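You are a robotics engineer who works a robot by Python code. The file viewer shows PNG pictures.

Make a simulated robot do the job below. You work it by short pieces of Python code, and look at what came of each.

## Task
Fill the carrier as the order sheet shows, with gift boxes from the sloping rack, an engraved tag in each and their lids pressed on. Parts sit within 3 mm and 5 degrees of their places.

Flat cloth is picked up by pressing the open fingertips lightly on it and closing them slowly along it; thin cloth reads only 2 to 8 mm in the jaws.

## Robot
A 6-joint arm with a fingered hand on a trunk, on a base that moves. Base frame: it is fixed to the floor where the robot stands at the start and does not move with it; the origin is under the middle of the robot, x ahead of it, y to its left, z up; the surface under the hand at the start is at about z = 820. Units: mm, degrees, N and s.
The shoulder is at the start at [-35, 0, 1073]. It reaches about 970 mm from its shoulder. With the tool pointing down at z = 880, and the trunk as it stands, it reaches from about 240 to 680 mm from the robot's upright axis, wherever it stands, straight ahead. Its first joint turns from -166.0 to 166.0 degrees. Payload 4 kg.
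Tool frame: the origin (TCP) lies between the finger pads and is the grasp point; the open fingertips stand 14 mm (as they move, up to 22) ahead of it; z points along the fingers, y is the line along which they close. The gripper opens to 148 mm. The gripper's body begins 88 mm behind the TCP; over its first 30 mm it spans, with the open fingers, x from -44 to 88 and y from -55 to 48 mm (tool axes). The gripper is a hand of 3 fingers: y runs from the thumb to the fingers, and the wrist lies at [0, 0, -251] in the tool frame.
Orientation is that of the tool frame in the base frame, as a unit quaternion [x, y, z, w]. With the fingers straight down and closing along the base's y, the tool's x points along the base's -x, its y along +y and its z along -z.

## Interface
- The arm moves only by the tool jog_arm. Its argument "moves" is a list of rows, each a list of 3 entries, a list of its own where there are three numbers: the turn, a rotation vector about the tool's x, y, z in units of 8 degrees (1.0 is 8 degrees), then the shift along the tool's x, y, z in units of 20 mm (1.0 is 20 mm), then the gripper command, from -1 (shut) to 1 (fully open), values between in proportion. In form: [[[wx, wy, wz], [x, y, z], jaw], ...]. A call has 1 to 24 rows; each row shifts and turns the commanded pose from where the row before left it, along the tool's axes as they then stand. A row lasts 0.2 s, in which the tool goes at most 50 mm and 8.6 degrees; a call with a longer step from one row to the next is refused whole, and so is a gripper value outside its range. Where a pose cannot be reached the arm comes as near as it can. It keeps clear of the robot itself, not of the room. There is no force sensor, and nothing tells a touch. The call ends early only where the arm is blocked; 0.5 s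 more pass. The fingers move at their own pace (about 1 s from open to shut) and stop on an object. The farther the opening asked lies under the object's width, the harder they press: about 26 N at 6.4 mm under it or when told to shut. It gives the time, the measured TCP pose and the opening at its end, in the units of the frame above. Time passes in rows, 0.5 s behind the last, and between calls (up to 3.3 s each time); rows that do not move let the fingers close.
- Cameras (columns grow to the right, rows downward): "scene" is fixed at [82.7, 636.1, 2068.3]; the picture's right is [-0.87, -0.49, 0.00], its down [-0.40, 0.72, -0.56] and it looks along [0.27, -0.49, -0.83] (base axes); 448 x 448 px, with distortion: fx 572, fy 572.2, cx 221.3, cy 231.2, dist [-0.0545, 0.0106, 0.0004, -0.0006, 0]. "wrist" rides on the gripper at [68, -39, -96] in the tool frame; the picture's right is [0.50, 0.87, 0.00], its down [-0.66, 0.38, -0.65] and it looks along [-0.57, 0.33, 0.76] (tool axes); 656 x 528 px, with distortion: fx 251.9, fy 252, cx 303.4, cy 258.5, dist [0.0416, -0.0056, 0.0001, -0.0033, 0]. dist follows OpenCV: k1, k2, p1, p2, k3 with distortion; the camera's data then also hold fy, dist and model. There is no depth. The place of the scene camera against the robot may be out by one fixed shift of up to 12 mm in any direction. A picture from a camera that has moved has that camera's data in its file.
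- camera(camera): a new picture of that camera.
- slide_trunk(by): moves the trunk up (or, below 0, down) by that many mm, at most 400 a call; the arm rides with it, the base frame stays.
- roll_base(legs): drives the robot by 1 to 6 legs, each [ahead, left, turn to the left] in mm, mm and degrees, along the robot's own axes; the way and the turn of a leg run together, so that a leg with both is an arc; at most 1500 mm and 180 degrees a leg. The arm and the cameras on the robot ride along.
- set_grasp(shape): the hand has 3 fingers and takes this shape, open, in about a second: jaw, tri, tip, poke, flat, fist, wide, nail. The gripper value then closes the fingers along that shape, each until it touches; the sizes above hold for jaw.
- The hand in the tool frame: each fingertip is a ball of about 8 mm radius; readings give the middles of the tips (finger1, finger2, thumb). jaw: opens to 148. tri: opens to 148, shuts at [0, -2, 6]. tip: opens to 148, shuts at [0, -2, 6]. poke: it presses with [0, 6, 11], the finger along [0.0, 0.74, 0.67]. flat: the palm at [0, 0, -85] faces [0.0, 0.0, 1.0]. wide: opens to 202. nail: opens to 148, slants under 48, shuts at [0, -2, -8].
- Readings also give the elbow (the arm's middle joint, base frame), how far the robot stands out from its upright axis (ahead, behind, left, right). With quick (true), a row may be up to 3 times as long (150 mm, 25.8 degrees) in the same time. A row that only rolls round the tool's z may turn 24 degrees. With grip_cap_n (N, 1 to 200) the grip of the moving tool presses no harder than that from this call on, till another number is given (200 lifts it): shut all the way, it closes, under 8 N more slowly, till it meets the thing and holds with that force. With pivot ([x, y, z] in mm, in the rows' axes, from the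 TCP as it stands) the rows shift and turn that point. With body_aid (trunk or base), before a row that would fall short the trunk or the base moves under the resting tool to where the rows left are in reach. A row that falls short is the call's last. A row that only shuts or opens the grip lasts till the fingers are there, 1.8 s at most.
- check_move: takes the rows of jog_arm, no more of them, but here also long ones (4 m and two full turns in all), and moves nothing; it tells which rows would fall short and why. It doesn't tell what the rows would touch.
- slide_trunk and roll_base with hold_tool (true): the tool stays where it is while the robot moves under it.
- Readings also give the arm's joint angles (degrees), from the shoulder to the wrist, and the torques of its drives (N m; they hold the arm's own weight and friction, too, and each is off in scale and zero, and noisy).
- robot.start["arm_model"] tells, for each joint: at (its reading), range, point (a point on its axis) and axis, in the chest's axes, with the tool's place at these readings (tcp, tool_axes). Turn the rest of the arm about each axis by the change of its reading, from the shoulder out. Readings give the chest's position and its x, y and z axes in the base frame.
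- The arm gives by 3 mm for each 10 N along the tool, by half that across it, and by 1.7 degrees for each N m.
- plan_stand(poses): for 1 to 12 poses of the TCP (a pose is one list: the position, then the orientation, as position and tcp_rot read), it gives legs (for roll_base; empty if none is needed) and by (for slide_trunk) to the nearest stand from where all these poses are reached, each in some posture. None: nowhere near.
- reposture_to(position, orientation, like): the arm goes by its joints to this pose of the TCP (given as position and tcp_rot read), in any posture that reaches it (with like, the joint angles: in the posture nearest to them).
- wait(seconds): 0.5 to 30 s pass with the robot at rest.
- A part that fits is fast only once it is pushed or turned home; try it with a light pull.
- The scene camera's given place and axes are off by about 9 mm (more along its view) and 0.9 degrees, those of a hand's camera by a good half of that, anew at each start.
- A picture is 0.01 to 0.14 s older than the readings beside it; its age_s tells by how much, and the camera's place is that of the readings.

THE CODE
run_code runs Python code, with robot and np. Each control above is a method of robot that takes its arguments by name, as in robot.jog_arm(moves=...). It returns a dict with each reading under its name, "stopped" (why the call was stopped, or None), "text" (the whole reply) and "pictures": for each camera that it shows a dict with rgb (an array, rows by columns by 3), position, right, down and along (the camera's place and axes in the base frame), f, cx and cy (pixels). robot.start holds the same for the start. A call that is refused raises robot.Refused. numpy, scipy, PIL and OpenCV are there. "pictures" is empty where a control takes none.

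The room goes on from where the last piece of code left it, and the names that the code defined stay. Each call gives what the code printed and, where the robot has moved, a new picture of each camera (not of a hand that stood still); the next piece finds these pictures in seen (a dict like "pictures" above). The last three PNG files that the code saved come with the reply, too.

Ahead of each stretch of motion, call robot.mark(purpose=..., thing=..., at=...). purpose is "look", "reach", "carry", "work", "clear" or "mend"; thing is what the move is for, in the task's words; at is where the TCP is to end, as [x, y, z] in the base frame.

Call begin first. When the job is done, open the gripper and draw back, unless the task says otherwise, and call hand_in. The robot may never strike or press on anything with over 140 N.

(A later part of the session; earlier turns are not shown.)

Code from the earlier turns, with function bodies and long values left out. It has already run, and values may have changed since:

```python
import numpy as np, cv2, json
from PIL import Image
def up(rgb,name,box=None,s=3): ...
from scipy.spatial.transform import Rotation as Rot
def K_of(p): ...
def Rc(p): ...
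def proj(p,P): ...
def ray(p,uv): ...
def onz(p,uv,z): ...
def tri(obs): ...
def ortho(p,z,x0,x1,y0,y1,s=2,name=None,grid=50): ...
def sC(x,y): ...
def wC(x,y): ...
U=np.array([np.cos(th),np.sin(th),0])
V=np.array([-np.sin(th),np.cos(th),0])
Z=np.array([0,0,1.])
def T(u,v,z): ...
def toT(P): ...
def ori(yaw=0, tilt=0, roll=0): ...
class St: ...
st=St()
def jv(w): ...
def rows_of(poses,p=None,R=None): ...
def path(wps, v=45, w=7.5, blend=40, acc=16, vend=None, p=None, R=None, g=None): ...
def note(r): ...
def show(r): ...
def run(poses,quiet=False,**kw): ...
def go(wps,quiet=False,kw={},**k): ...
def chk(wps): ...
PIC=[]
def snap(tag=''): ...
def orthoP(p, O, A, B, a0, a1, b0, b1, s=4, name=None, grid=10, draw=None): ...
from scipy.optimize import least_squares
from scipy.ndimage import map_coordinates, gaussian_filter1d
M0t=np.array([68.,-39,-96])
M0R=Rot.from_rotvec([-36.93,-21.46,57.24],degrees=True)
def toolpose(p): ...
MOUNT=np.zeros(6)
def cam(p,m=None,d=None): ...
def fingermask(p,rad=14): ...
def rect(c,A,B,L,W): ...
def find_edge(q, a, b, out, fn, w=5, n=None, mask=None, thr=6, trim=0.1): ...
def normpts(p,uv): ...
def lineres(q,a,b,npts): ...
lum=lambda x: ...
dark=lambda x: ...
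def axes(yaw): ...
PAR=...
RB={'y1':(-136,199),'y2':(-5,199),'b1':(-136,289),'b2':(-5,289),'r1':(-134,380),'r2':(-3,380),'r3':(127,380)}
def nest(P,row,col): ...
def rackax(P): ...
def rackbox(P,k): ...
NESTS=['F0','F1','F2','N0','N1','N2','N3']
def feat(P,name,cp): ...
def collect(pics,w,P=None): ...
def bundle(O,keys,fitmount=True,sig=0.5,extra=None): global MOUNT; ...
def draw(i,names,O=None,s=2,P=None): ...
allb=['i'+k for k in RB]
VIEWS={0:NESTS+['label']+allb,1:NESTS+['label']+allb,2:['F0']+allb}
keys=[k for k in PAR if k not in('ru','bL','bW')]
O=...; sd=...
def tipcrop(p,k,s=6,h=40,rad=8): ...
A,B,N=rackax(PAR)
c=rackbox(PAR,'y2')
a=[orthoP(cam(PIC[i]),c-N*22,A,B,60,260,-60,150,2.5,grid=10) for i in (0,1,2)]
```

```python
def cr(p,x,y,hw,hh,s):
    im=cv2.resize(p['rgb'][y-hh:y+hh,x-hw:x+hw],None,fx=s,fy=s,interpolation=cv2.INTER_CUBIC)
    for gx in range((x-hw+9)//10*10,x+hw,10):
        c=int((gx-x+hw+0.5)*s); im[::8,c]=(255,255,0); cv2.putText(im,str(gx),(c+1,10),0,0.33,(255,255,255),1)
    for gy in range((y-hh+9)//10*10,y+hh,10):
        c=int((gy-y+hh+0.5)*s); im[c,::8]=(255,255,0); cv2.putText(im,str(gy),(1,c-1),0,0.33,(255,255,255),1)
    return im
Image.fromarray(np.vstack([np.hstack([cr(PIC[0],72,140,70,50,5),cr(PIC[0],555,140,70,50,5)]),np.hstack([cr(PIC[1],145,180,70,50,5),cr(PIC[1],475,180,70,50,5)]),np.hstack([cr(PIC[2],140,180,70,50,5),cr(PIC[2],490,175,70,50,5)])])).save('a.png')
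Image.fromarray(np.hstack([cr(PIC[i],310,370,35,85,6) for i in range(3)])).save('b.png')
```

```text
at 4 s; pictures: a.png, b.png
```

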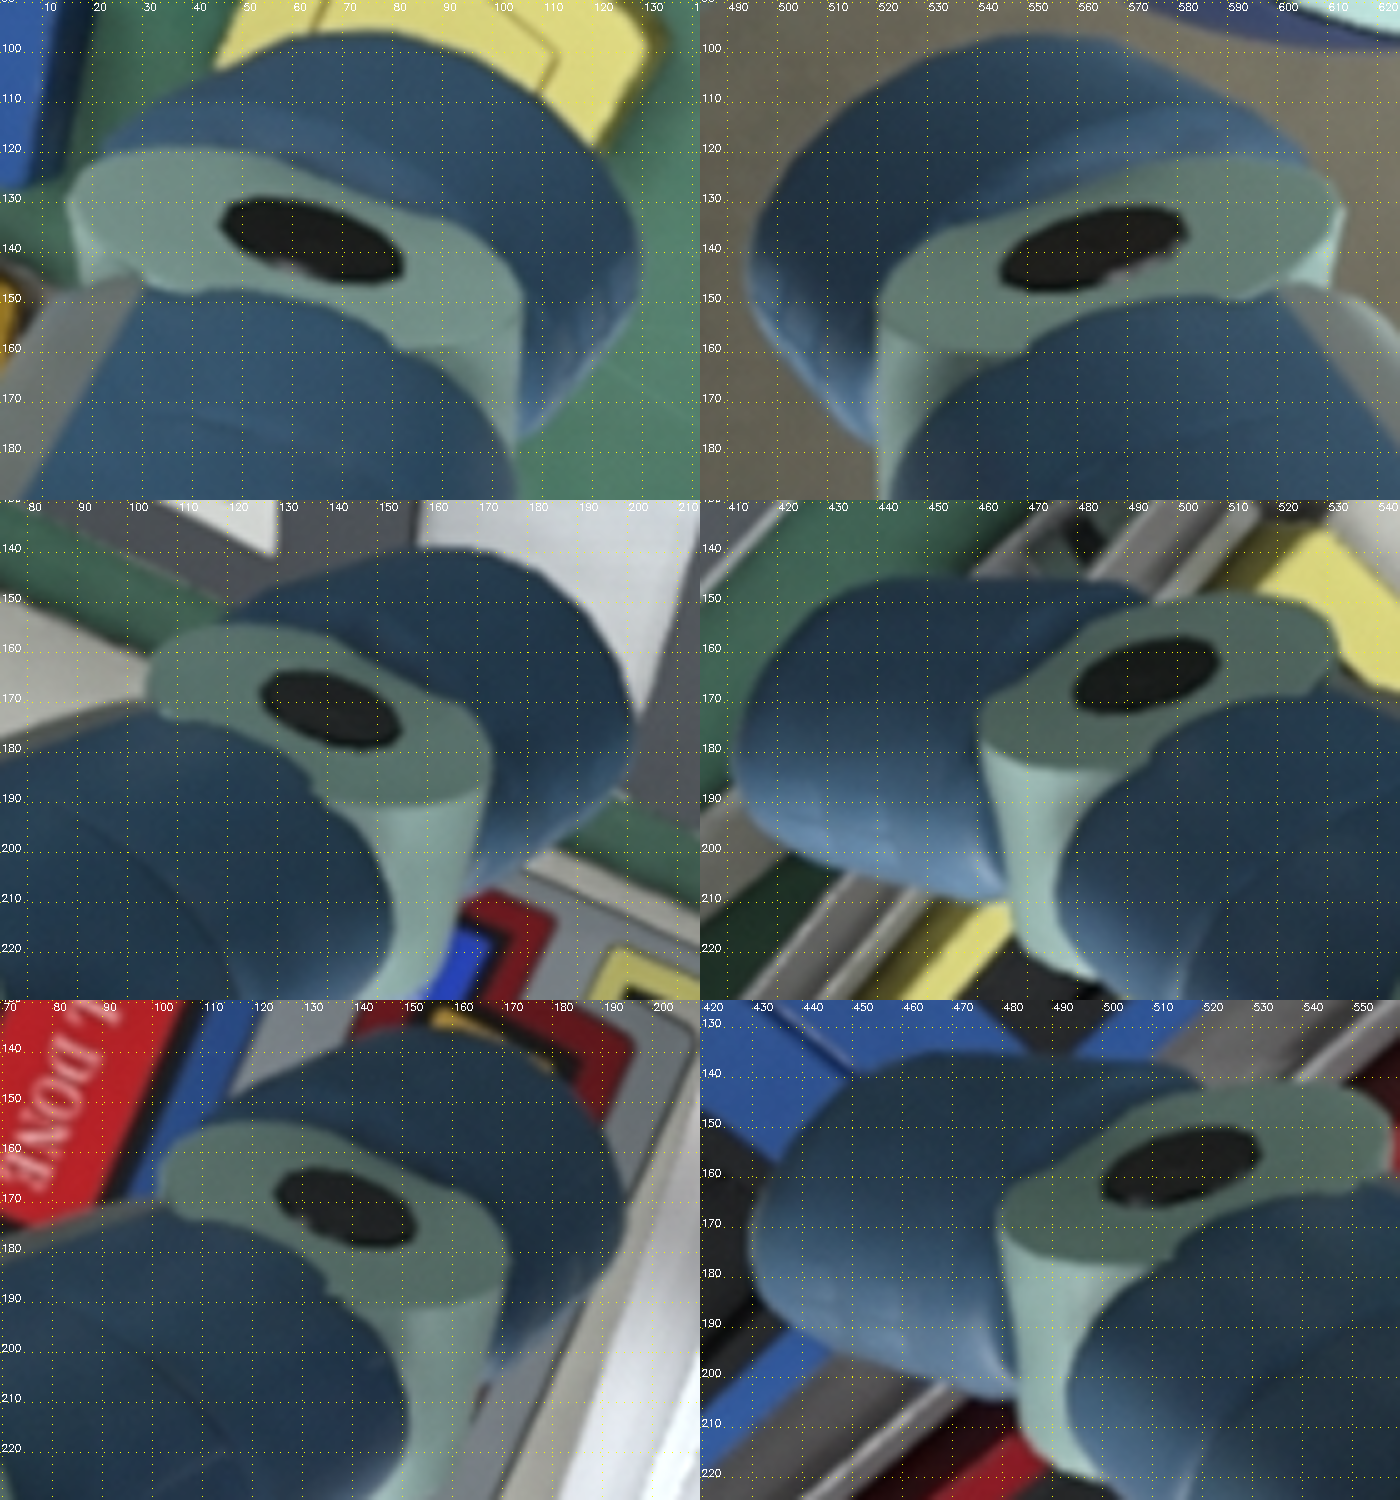

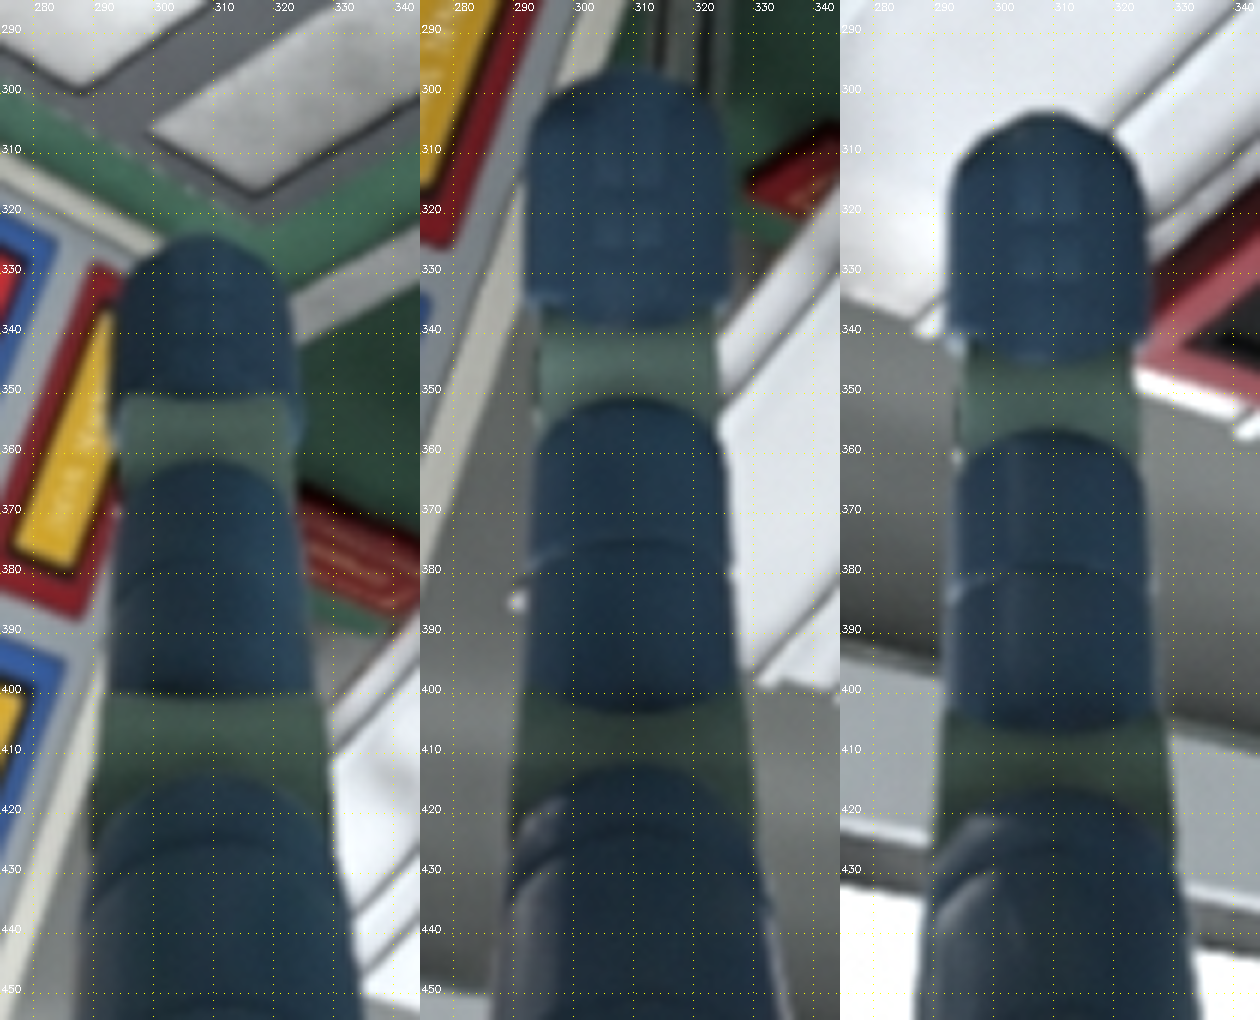

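```python
def toolcam(m):
    C=(Rot.from_rotvec(m[3:],degrees=True)*M0R).as_matrix(); q=dict(PIC[0]); q.update(position=M0t+m[:3],right=C[:,0],down=C[:,1],along=C[:,2]); return q
nsym=np.array([0.5,0.8660254,0])
def sym(m):
    q=toolcam(m); a,b=onz(q,[(64,137.5),(563.5,139.5)],-20); bm=b-2*(b@nsym)*nsym
    return np.r_[(a-bm)[:2]/0.8,onz(q,[(308.6,340)],-2)[0]@nsym/0.4,onz(q,[(310.5,450)],-75)[0]@nsym/0.5]
print(sym(MOUNT),onz(toolcam(MOUNT),[(64,137.5),(563.5,139.5)],-20))
sd=bundle(O,keys,extra=sym); print(sym(MOUNT))
print({k:round(PAR[k],2) for k in keys})
def rackpose(k,h,y=11.7):
    A,B,N=rackax(PAR); return rackbox(PAR,k)+B*y+N*h, Rot.from_matrix(np.c_[-A,B,-N])
pp,RR=rackpose('y2',14+8,13.5); print(toT(pp))
r=go([(pp,RR,105)],v=30)
p=snap('near y2'); up(p['rgb'],'a.png',None,2)
```

```text
[1.77090268 3.31176199 5.24947219 1.42076425] [[ 13.00858121 -81.53233184 -20.        ]
 [ 78.69945671  32.05202676 -20.        ]]
med res 0.12 n 2006 mount [-5.54 -0.22  3.26 -0.11 -0.42 -0.  ] sd [2.01 1.18 2.35 0.1  0.12 0.13]
[-0.03645106  0.00366522  1.31261981 -1.4700738 ]
{'cu': 406.48, 'cv': -71.98, 'cyaw': -0.95, 'cz': 838.48, 'cdep': 4.17, 'pu': 152.15, 'pv': 86.17, 'nL': 129.59, 'nW': 57.4, 'lu': 76.79, 'lv': -129.39, 'lL': 111.06, 'lW': 60.72, 'rz': 951.03, 'rs': 23.74, 'ryaw': -0.95, 'iL': 101.4, 'iW': 35.22, 'y1a': -126.67, 'y1b': 191.59, 'y2a': 0.05, 'y2b': 192.16, 'b1a': -126.73, 'b1b': 281.78, 'b2a': 0.2, 'b2b': 282.02, 'r1a': -127.08, 'r1b': 371.45, 'r2a': 0.12, 'r2b': 372.03, 'r3a': 127.57, 'r3b': 372.54}
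[459.79124215 205.82094794 971.19204662]
t 5.6 stop None uvz [462.  203.6 971.7] err [ 1.7 -2.6  0.5] [-0.21 -0.19 -0.21] w 102.4 tips [[51.9, 30.9, 5.5], [-51.3, 29.7, 6.1], [-0.2, -60.0, 5.6]] q [-17.2, 11.5, 0.0, 112.2, -31.0, 29.5, -35.1] tq [-1.04, -13.91, 0.14, -6.33, -0.21, -0.17, 0.02]
at 6 s; pictures: scene, wrist, a.png
```

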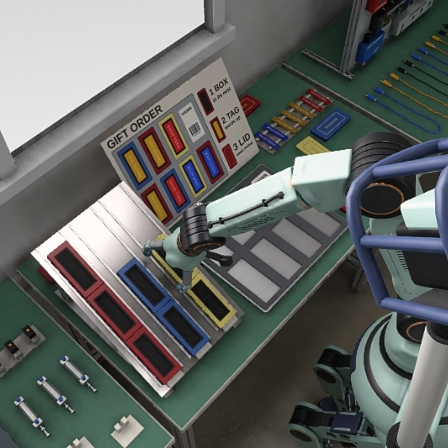

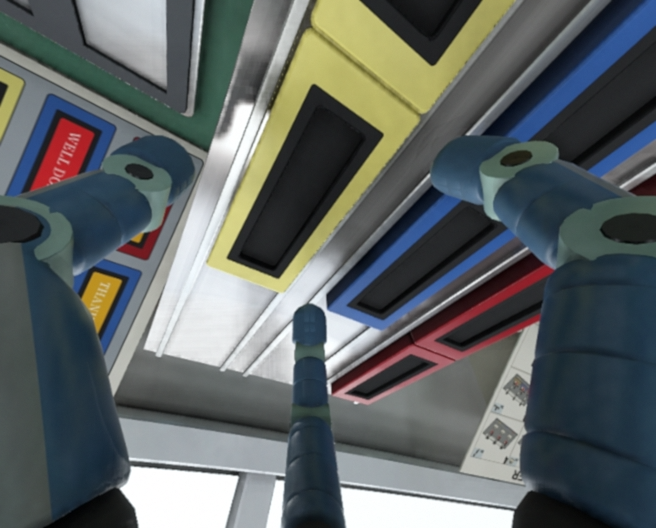

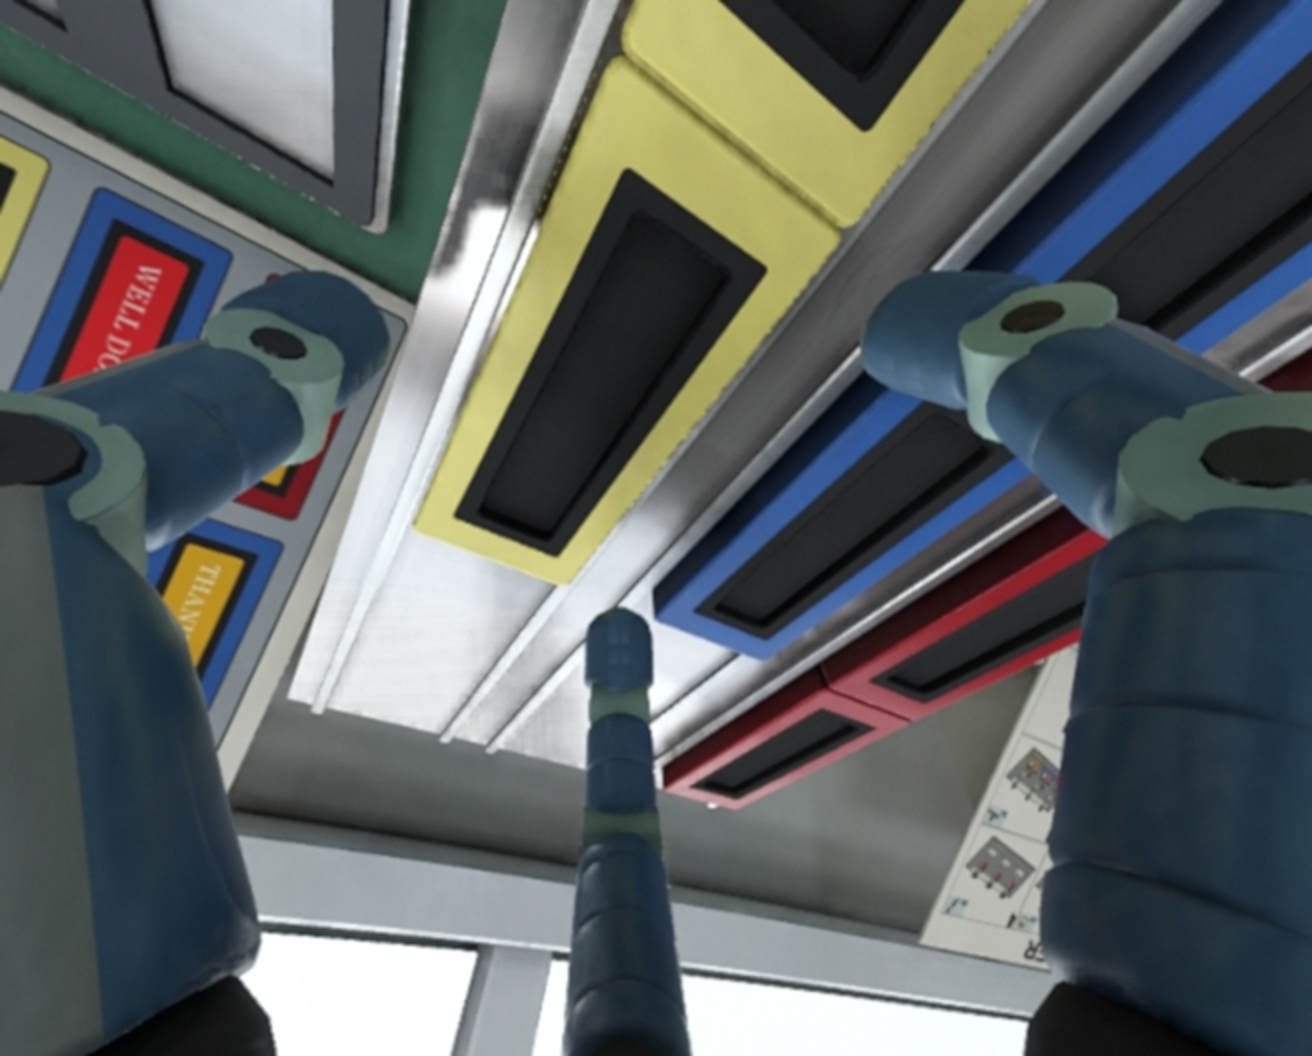

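```python
VIEWS[3]=['F0']+allb
for w in (5,2.5):
    O=collect(VIEWS,w); sd=bundle(O,keys,extra=sym,sig=0.5 if w<5 else 1.5)
print({k:round(PAR[k],2) for k in keys})
for p in PIC:
    q=cam(p); print(p['tag'],'d',p['d'].round(2),'true-cmd',(q['t']-p['cp']).round(2),(q['R']*p['cR'].inv()).as_rotvec(degrees=True).round(2),'read-true',(p['tp']-q['t']).round(2))
q=cam(PIC[3]); print('box in tool',q['R'].inv().apply(rackbox(PAR,'y2')-q['t']))
print(st.last['text'])
```

```text
med res 0.18 n 2284 mount [-4.38 -0.9   2.59  0.04 -0.24 -0.04] sd [2.17 1.27 2.42 0.14 0.19 0.13]
med res 0.11 n 2276 mount [-6.11  0.15  3.69 -0.13 -0.42  0.03] sd [1.95 1.13 2.31 0.09 0.11 0.12]
{'cu': 407.02, 'cv': -71.62, 'cyaw': -0.98, 'cz': 837.9, 'cdep': 4.13, 'pu': 152.15, 'pv': 86.19, 'nL': 129.57, 'nW': 57.45, 'lu': 76.79, 'lv': -129.41, 'lL': 111.06, 'lW': 60.72, 'rz': 950.03, 'rs': 23.73, 'ryaw': -0.99, 'iL': 101.52, 'iW': 35.4, 'y1a': -125.67, 'y1b': 192.11, 'y2a': 1.04, 'y2b': 192.64, 'b1a': -125.79, 'b1b': 282.3, 'b2a': 1.21, 'b2b': 282.52, 'r1a': -126.12, 'r1b': 372.08, 'r2a': 1.23, 'r2b': 372.58, 'r3a': 128.64, 'r3b': 373.1}
start d [-0.55 -0.2  -0.31 -0.02  0.05  0.03] true-cmd [-1.12 -0.93  0.1 ] [-0.05  0.07  0.04] read-true [ 1.12  0.93 -0.1 ]
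over carrier d [ 0.04  0.4  -1.12 -0.   -0.01  0.07] true-cmd [-0.88 -1.85  0.94] [-0.13  0.15  0.04] read-true [0.75 0.33 1.26]
hover y2 d [ 0.59 -0.3   0.8   0.05 -0.03 -0.07] true-cmd [ 0.42 -1.3   1.27] [-0.15 -0.04 -0.12] read-true [-1.26 -0.33 -1.47]
near y2 d [-0.09  0.1   0.64  0.02 -0.04  0.04] true-cmd [ 0.58 -1.52  0.98] [-0.12 -0.08 -0.16] read-true [ 1.08 -1.11 -0.47]
box in tool [  0.73127674 -11.61787854  23.4503423 ]
t: 5.6
position: [495.1, 98.8, 971.7]
tcp_rot: [0.116, 0.971, -0.026, 0.206]
grip_width: 102.4
shape: jaw
fingertips: [[51.9, 30.9, 5.5], [-51.3, 29.7, 6.1], [-0.2, -60.0, 5.6]]
joint angles: [-17.2, 11.5, 0.0, 112.2, -31.0, 29.5, -35.1]
joint torques: [-1.04, -13.91, 0.14, -6.33, -0.21, -0.17, 0.02]
elbow: [131.6, 33.2, 1409.4]
joints allow a turn about the tool's z of: [210.0, -130.0]
trunk travel left (down, up): [-225.0, 92.0]
robot x, y, heading: [-1.5, -0.1, 0.0]
stands out: [562.0, 302.0, 356.0, 260.0]
chest position: [-63.8, 0.4, 1078.1]
chest axes: [[0.9857, 0.0, -0.1687], [0.0, 1.0, -0.0001], [0.1687, 0.0001, 0.9857]]
at 6 s; pictures: none, as the robot has not moved
```

```python
st.p=st.p+np.array([0.2,-1.4,0.9]); st.R=Rot.from_rotvec([-0.12,-0.03,-0.11],degrees=True)*st.R
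def locate(i,names,ws=(5,2.5),sp=3,sr=0.3):
    p=PIC[i]
    for w in ws:
        O=collect({i:names},w)
        def f(d):
            q=cam(p,None,d); r=[]
            for _,nm,j,npt,_ in O:
                a,b,_=feat(PAR,nm,q['position'])[0][j]; e=lineres(q,a,b,npt); sg=0.5 if w<4 else 1.5; r.append(np.sign(e)*np.sqrt(np.log1p((e/sg)**2))*np.sqrt(3/len(e)))
            return np.concatenate(r+[d/np.array([sp]*3+[sr]*3)])
        p['d']=least_squares(f,p.get('d',np.zeros(6))).x
    return cam(p)
def rep():
    p=snap('desc'); q=locate(len(PIC)-1,allb); A,B,N=rackax(PAR); c=rackbox(PAR,'y2')
    print('cmd h',round((st.p-c)@N,2),'seen h',round((q['t']-c)@N,2),'y',round((q['t']-c)@B,2),'rot',(q['R']*st.R.inv()).as_rotvec(degrees=True).round(2),st.last['fingertips'],st.last['joint torques'])
pp,RR=rackpose('y2',2.5,13.5); go([(pp,RR,105)],True,v=12); rep()
pp,RR=rackpose('y2',0.5,13.5); run([(pp,RR,105)],True); rep()
```

```text
cmd h 2.5 seen h 1.69 y 12.89 rot [-0.15  0.01 -0.19] [[51.9, 30.9, 5.5], [-51.3, 29.7, 6.1], [-0.2, -60.0, 5.6]] [-0.48, -15.16, 0.09, -5.71, -0.22, -0.31, 0.01]
cmd h 0.5 seen h 0.38 y 13.4 rot [-0.12 -0.07 -0.17] [[51.9, 30.9, 5.5], [-51.3, 29.7, 6.1], [-0.2, -60.0, 5.6]] [-0.31, -14.35, -0.02, -5.84, -0.2, -0.29, 0.04]
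at 7 s; pictures: scene, wrist
```

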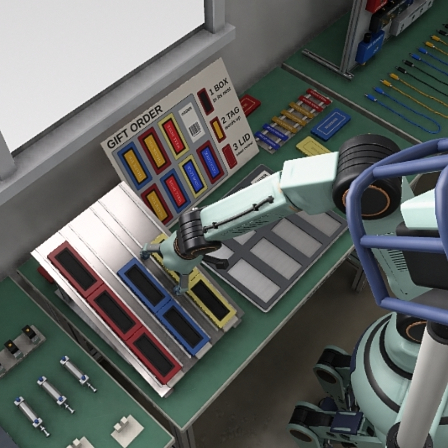

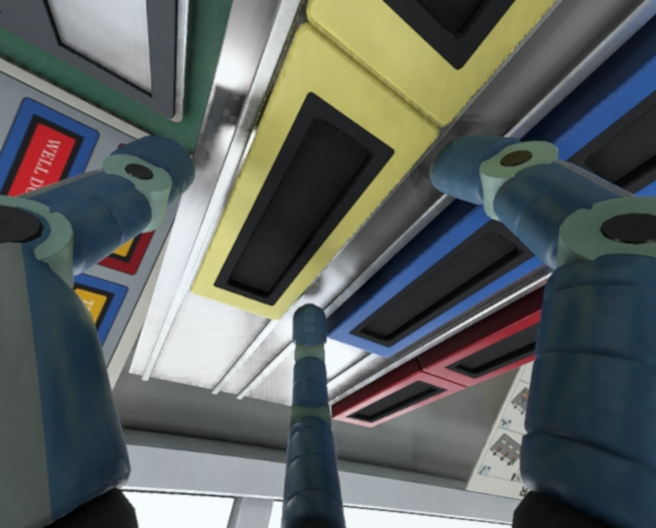

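```python
pp,RR=rackpose('y2',-1.5,13.5); run([(pp,RR,105)],True); rep()
up(PIC[-1]['rgb'],'a.png',(100,80,560,380),2.6)
```

```text
cmd h -1.5 seen h -1.64 y 13.28 rot [-0.12 -0.07 -0.19] [[51.9, 30.9, 5.5], [-51.3, 29.7, 6.1], [-0.2, -60.0, 5.6]] [-1.06, -14.96, -0.02, -5.72, -0.23, -0.16, 0.05]
at 8 s; pictures: scene, wrist, a.png
```

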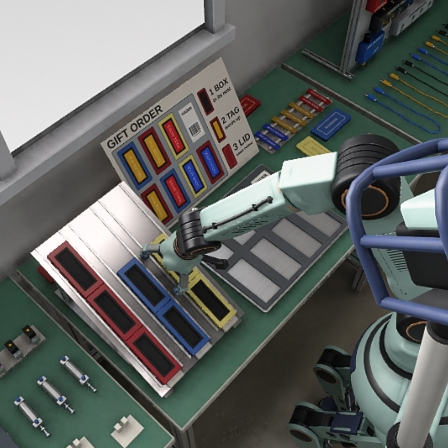

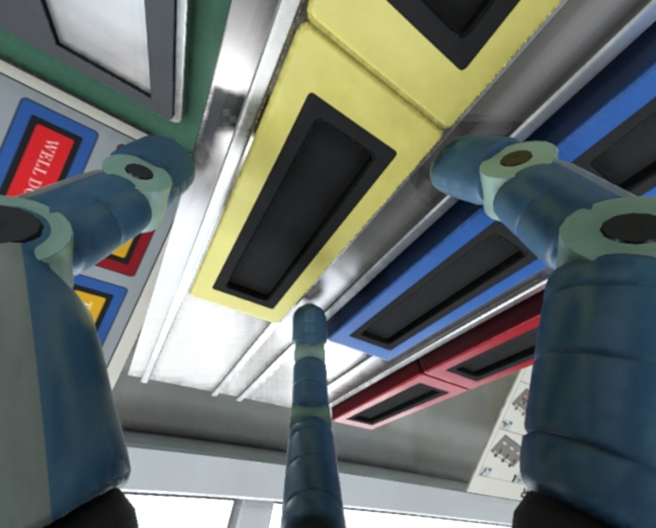

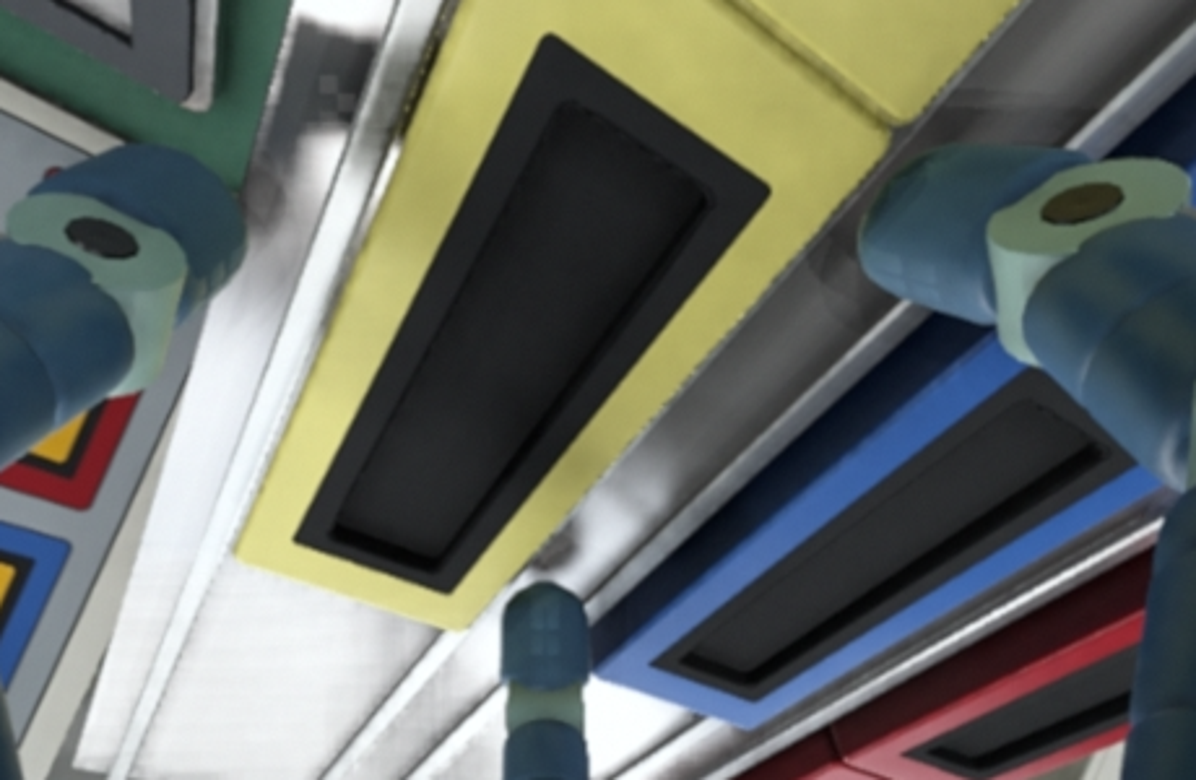

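```python
A,B,N=rackax(PAR); c=rackbox(PAR,'y2')
for h in (-3.5,-5.5,-7.5):
    t0=st.last['fingertips']
    pp,RR=rackpose('y2',h,13.5); run([(pp,RR,105)],True); rep()
    if (cam(PIC[-1])['t']-c)@N-h>0.35 or st.last['fingertips']!=t0 or st.last['joint torques'][1]>-13.3: break
up(PIC[-1]['rgb'],'a.png',(100,80,560,380),2.6)
```

```text
cmd h -3.5 seen h -3.87 y 13.08 rot [-0.12 -0.04 -0.19] [[51.9, 30.9, 5.5], [-51.3, 29.7, 6.1], [-0.2, -60.0, 5.6]] [-1.07, -14.83, -0.02, -6.11, -0.21, -0.25, 0.05]
cmd h -5.5 seen h -5.46 y 12.58 rot [-0.13 -0.05 -0.18] [[51.9, 30.9, 5.5], [-51.3, 29.7, 6.1], [-0.2, -60.0, 5.6]] [-0.29, -14.94, 0.1, -6.0, -0.06, -0.21, -0.02]
cmd h -7.5 seen h -6.35 y 13.37 rot [-0.08 -0.13 -0.15] [[51.9, 30.9, 5.5], [-51.3, 29.7, 6.1], [-0.2, -60.0, 5.6]] [0.06, -13.49, 0.14, -5.12, -0.04, -0.21, -0.03]
at 9 s; pictures: scene, wrist, a.png
```

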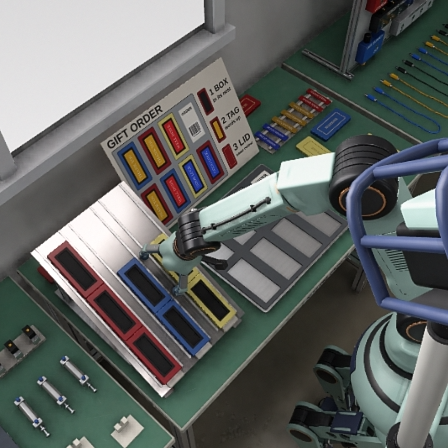

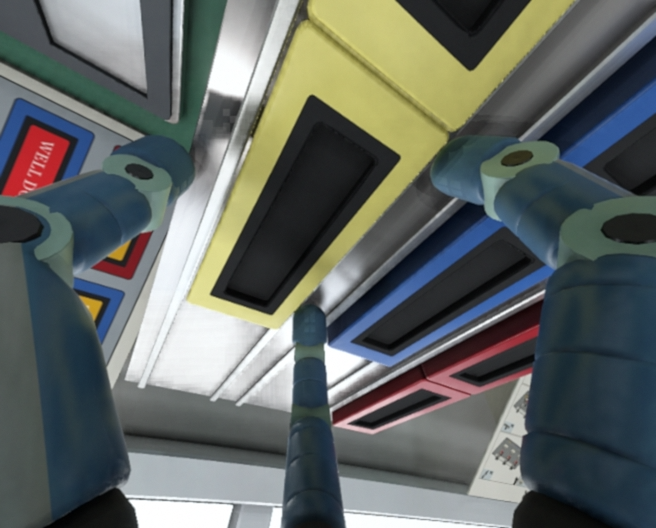

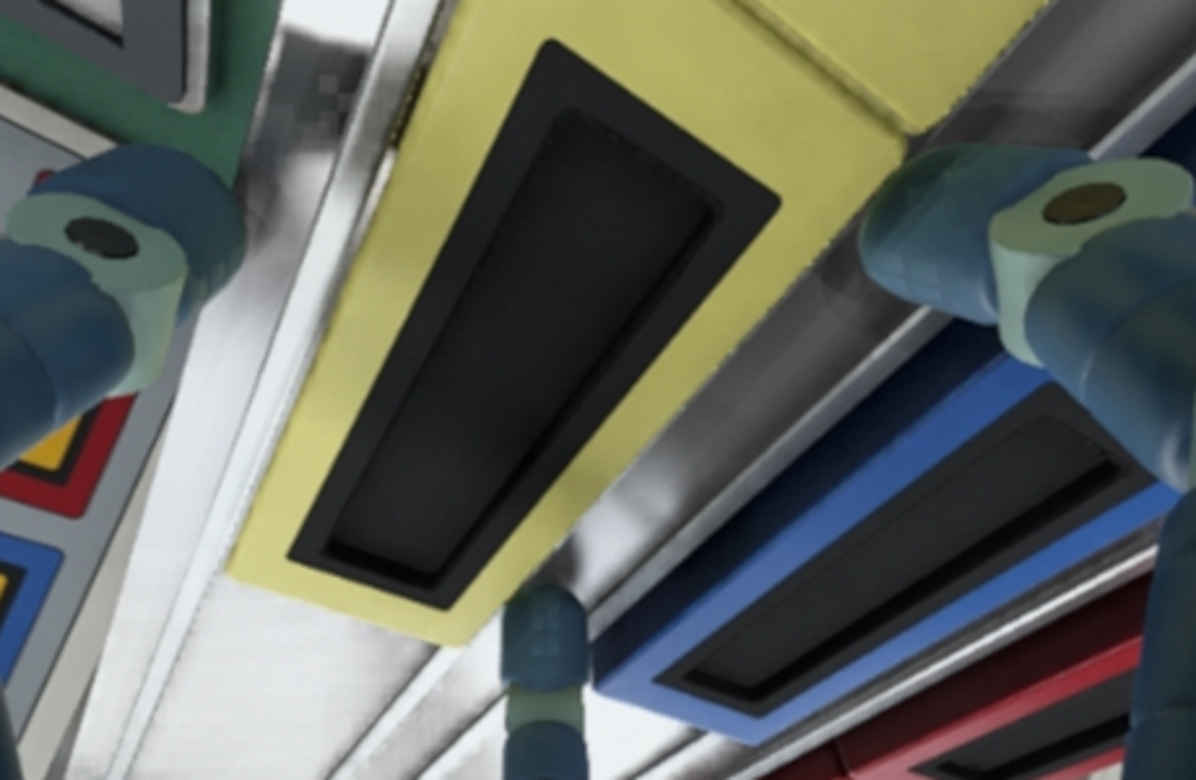

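```python
A,B,N=rackax(PAR); c=rackbox(PAR,'y2')
ims=[]
for i in (0,1,2,3,4):
    q=cam(PIC[i]); d=q['position']-c; print(i,'cam a,b,n',(d@A).round(),(d@B).round(),(d@N).round())
    ims.append(orthoP(q,c-N*15,A,B,85,115,-50,135,8,grid=5))
Image.fromarray(np.vstack(ims)).save('a.png')
ims=[orthoP(cam(PIC[i]),c-N*15,A,B,205,250,-50,135,6,grid=5) for i in (1,2,3,9)]
Image.fromarray(np.vstack(ims)).save('b.png')
```

```text
0 cam a,b,n -126.0 -450.0 296.0
1 cam a,b,n -87.0 -236.0 230.0
2 cam a,b,n -60.0 -20.0 173.0
3 cam a,b,n -61.0 -27.0 116.0
4 cam a,b,n -61.0 -25.0 94.0
at 9 s; pictures: a.png, b.png
```

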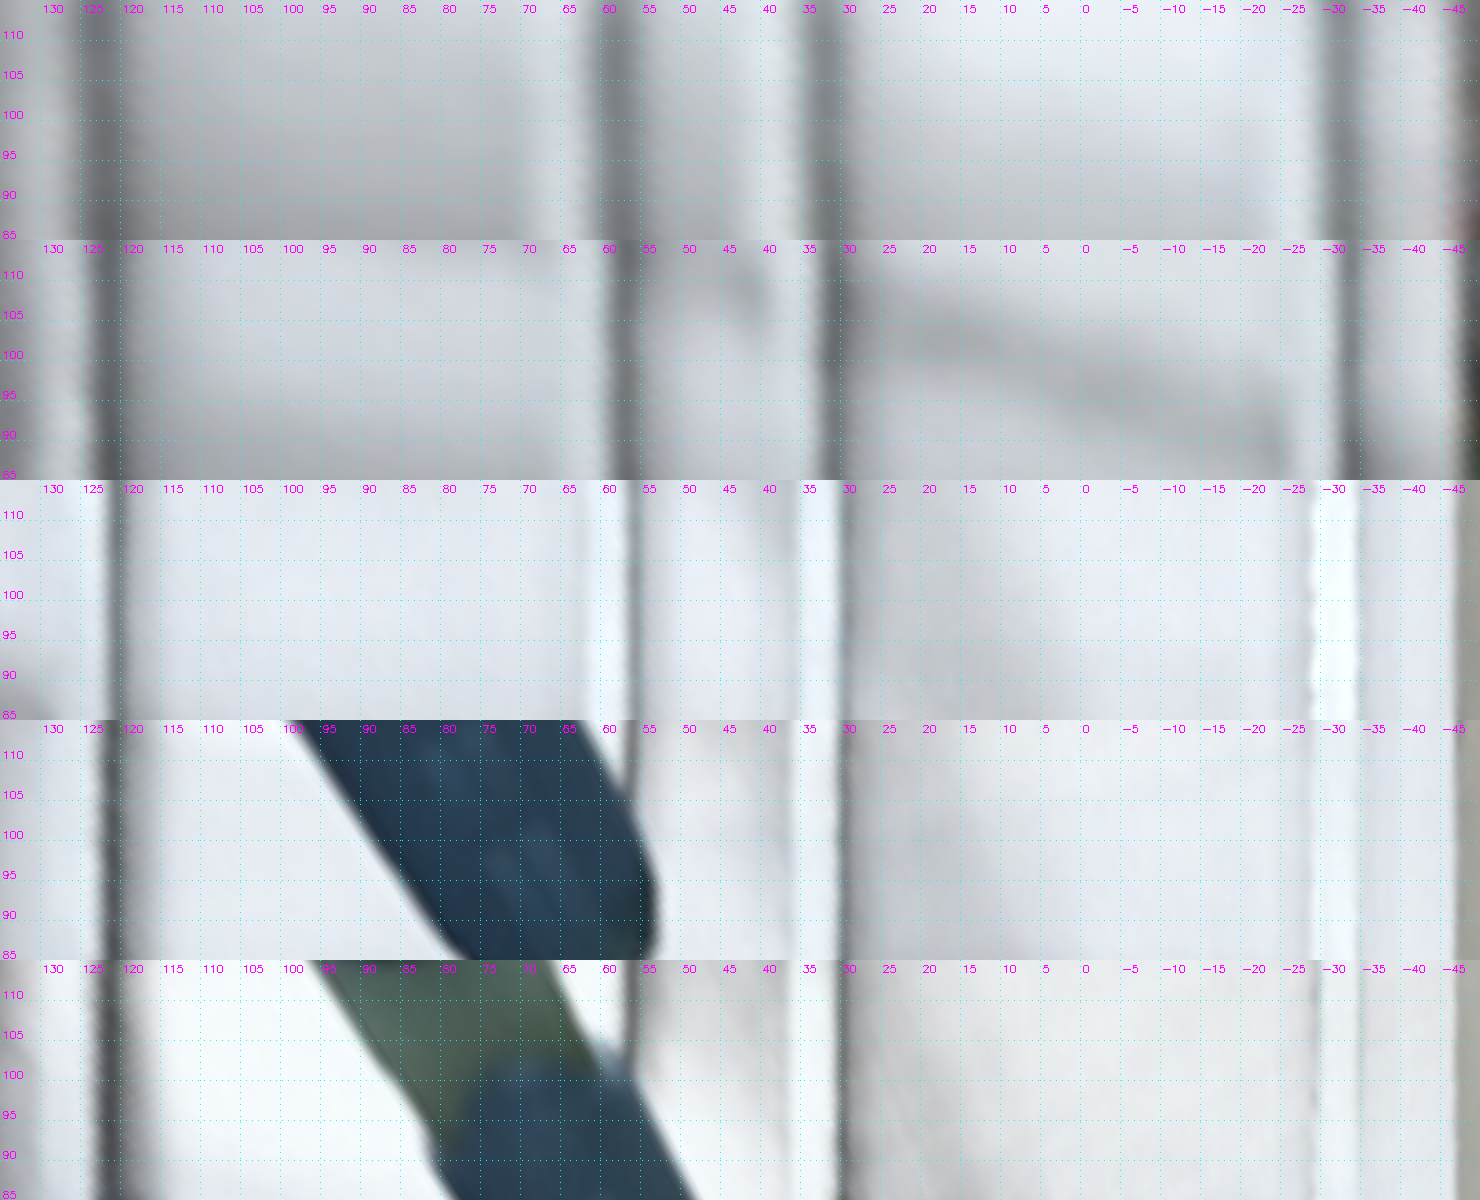

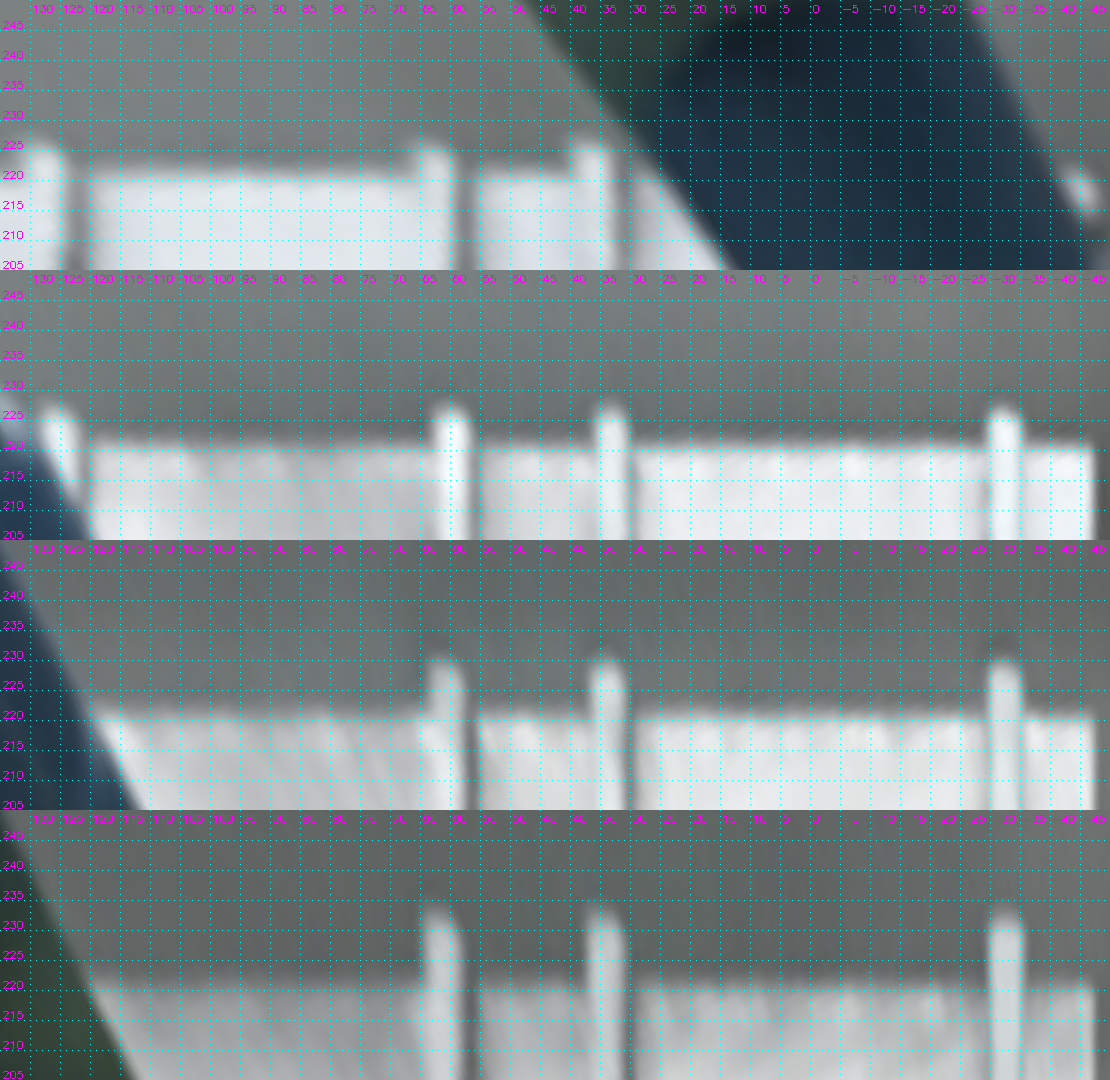

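```python
def ext(m): return np.r_[sym(m),(m[2]-8.7)/0.3]
VIEWS[4]=allb; VIEWS[9]=allb
O=collect(VIEWS,2.5); sd=bundle(O,keys,extra=ext)
print({k:round(PAR[k],2) for k in keys})
A,B,N=rackax(PAR); c=rackbox(PAR,'y2'); q=cam(PIC[9]); print('contact h',(q['t']-c)@N,'cmd h',(st.p-c)@N,'a',(q['t']-c)@A,'b',(q['t']-c)@B)
pp,RR=rackpose('y2',3.4,11.7); print('move',st.R.inv().apply(pp-st.p))
```

```text
med res 0.1 n 2749 mount [-5.55  0.38  8.63 -0.11 -0.42  0.18] sd [1.82 1.1  0.3  0.07 0.11 0.09]
{'cu': 407.45, 'cv': -71.72, 'cyaw': -1.13, 'cz': 832.52, 'cdep': 4.13, 'pu': 152.4, 'pv': 86.32, 'nL': 129.78, 'nW': 57.52, 'lu': 76.91, 'lv': -129.59, 'lL': 111.24, 'lW': 60.8, 'rz': 944.37, 'rs': 23.82, 'ryaw': -1.16, 'iL': 101.61, 'iW': 35.57, 'y1a': -124.35, 'y1b': 192.3, 'y2a': 2.43, 'y2b': 192.68, 'b1a': -124.53, 'b1b': 282.56, 'b2a': 2.66, 'b2b': 282.74, 'r1a': -124.85, 'r1b': 372.75, 'r2a': 2.77, 'r2b': 373.11, 'r3a': 130.17, 'r3b': 373.48}
contact h -1.3128713191127983 cmd h -2.426245859634228 a 1.5313057871243618 b 13.298503260408335
move [ 1.12651523 -1.759631   -5.8264517 ]
at 9 s; pictures: none, as the robot has not moved
```

```python
r=run([(st.p+N*4,st.R,105),(pp,RR,105),(pp,RR,0)],grip_cap_n=12)
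p=snap('grip y2'); up(p['rgb'],'a.png',(100,60,560,380),2.6)
```

```text
t 12.1 stop None uvz [469.6 205.2 948.1] err [ 0.7  0.7 -0.4] [-0.11 -0.23  0.14] w 61.2 tips [[18.9, 20.7, 3.4], [-20.8, 19.6, 4.2], [-0.1, -44.9, 5.8]] q [-16.4, 14.8, 0.0, 111.7, -33.1, 26.7, -33.2] tq [2.02, -14.38, 0.13, -4.9, -0.37, 0.74, -0.03]
at 12 s; pictures: scene, wrist, a.png
```

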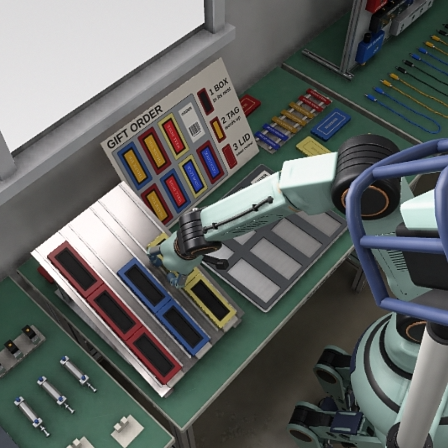

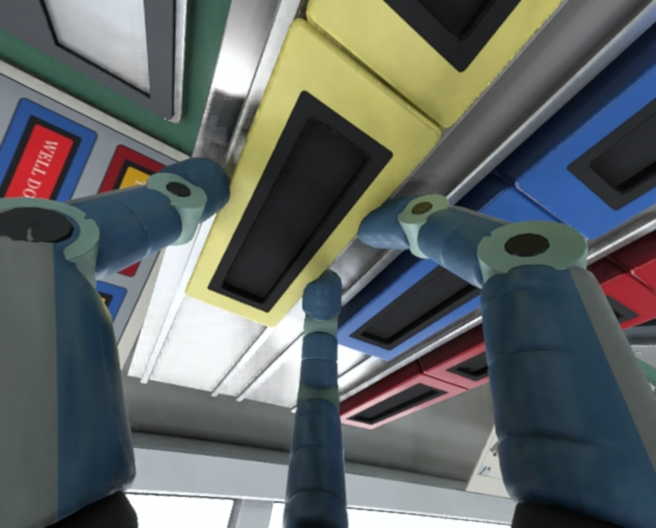

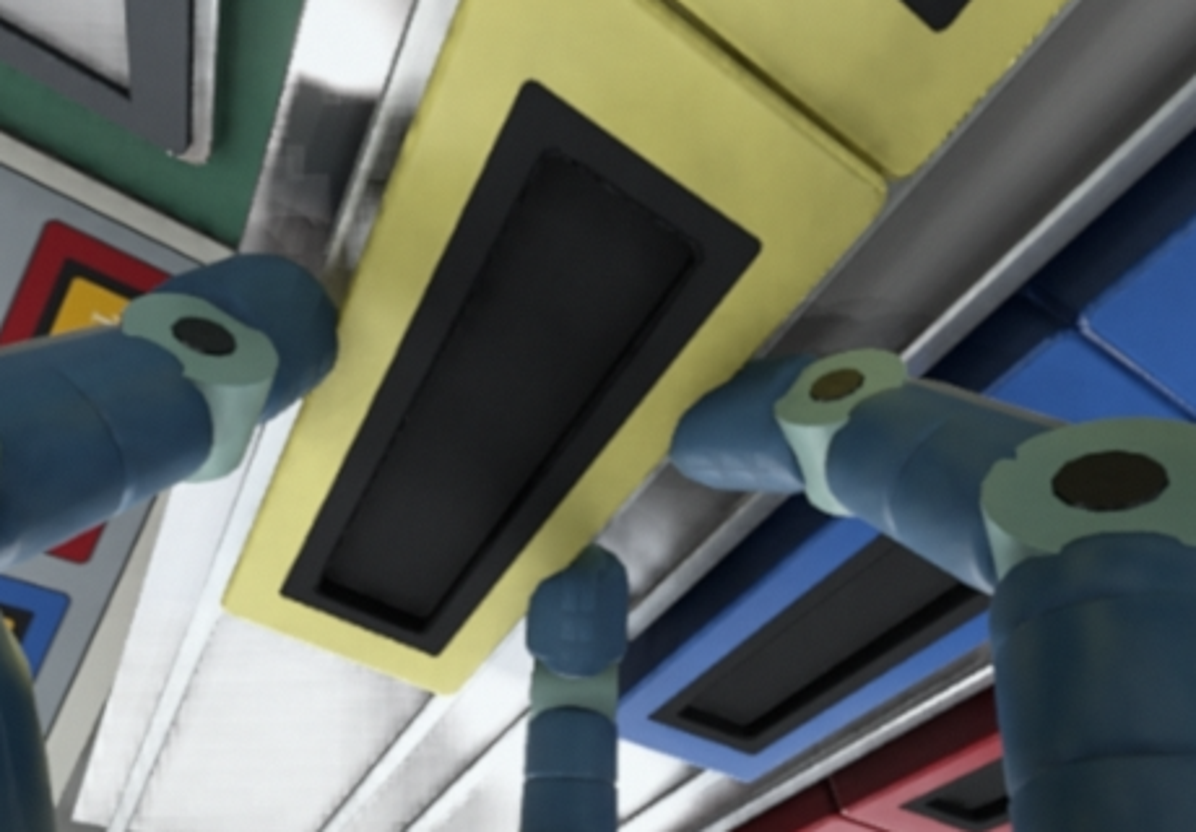

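```python
def fitrect(q,c,R,L,W,fn,ws=(7,4,2.5),mask=None,prior=(5,5,5,5,5,5),edges=None,thr=6,dbg=None):
    # R's columns: long axis, cross axis, normal; 6-dof fit with priors (mm, deg) in those axes
    x=np.zeros(6); pr=np.array(prior,float)
    def E(x):
        M=(R*Rot.from_rotvec(x[3:],degrees=True)).as_matrix(); cc=c+R.apply(x[:3])
        return edges(cc,M) if edges else [e+(fn,) for e in rect(cc,M[:,0],M[:,1],L,W)]
    for w in ws:
        ob=[]
        for j,(a,b,o,f_) in enumerate(E(x)):
            uv=find_edge(q,a,b,o,f_,w,mask=mask,thr=thr)
            if len(uv)>=3: ob.append((j,normpts(q,uv),uv))
        sg=0.5 if w<3 else 1.5
        def f(x,raw=False):
            e=E(x); r=[lineres(q,e[j][0],e[j][1],n) for j,n,_ in ob]
            if raw: return r
            return np.concatenate([np.sign(v)*np.sqrt(np.log1p((v/sg)**2))*np.sqrt(6/len(v)) for v in r]+[x/pr])
        x=least_squares(f,x).x
    info=[(j,len(v),round(float(np.median(abs(v))),2)) for (j,_,_),v in zip(ob,f(x,True))]
    if dbg:
        s=2; im=cv2.resize(q['rgb'],None,fx=s,fy=s,interpolation=cv2.INTER_CUBIC)
        for e in E(x):
            uv=proj(q,np.linspace(e[0],e[1],12)); cv2.polylines(im,[(((uv+0.5)*s-0.5)*16).astype(np.int32)],False,(0,255,0),1,cv2.LINE_AA,4)
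        for _,_,uvs in ob:
            for uv in uvs: cv2.circle(im,tuple(((uv+0.5)*s-0.5).round().astype(int).tolist()),1,(255,0,255),-1)
        Image.fromarray(im).save(dbg)
    return c+R.apply(x[:3]),R*Rot.from_rotvec(x[3:],degrees=True),info
FLIP=Rot.from_matrix(np.diag([-1.,1,-1]))
def tcam(p): q=toolcam(MOUNT); q['rgb']=p['rgb']; return q
def heldbox(p,c0=(0,-12.5,3),pr=True):
    c,R,info=fitrect(tcam(p),np.array(c0,float),FLIP,PAR['iL'],PAR['iW'],dark)
    if pr: print('box in tool',c.round(2),(R*FLIP.inv()).as_rotvec(degrees=True).round(2),info)
    return c,R
heldbox(PIC[-1]); q=locate(len(PIC)-1,[k for k in allb if k!='iy2']); print('tool in rack',np.array([A,B,N])@(q['t']-c))
```

```text
box in tool [  0.92 -15.54   1.14] [-3.91  0.27  0.07] [(0, 8, 0.04), (1, 24, 0.04), (2, 8, 0.02), (3, 24, 0.02)]
tool in rack [ 0.8173479  12.97813488  3.19682507]
at 12 s; pictures: none, as the robot has not moved
```

```python
robot.mark(purpose='carry',thing='yellow gift box to its nest',at=(nest(PAR,'F',2)+Z*14).round().tolist())
r=go([(st.p+N*28+A*2,st.R,0)],v=14,acc=6)
p=snap('lift y2'); heldbox(p); up(p['rgb'],'a.png',(100,60,560,380),2.6)
```

```text
t 13.3 stop None uvz [459.9 203.2 975.8] err [-0.  -1.4  0.9] [-0.17  0.   -0.  ] w 60.6 tips [[17.6, 18.7, 2.4], [-19.7, 19.2, 2.7], [-0.3, -45.5, 5.5]] q [-17.3, 11.3, 0.0, 112.0, -30.7, 29.9, -35.5] tq [-0.42, -14.0, 0.11, -6.49, -0.07, -0.2, -0.06]
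box in tool [  0.99 -16.19   1.23] [-3.7  -0.02  0.07] [(0, 8, 0.04), (1, 24, 0.05), (2, 8, 0.02), (3, 24, 0.02)]
at 13 s; pictures: scene, wrist, a.png
```

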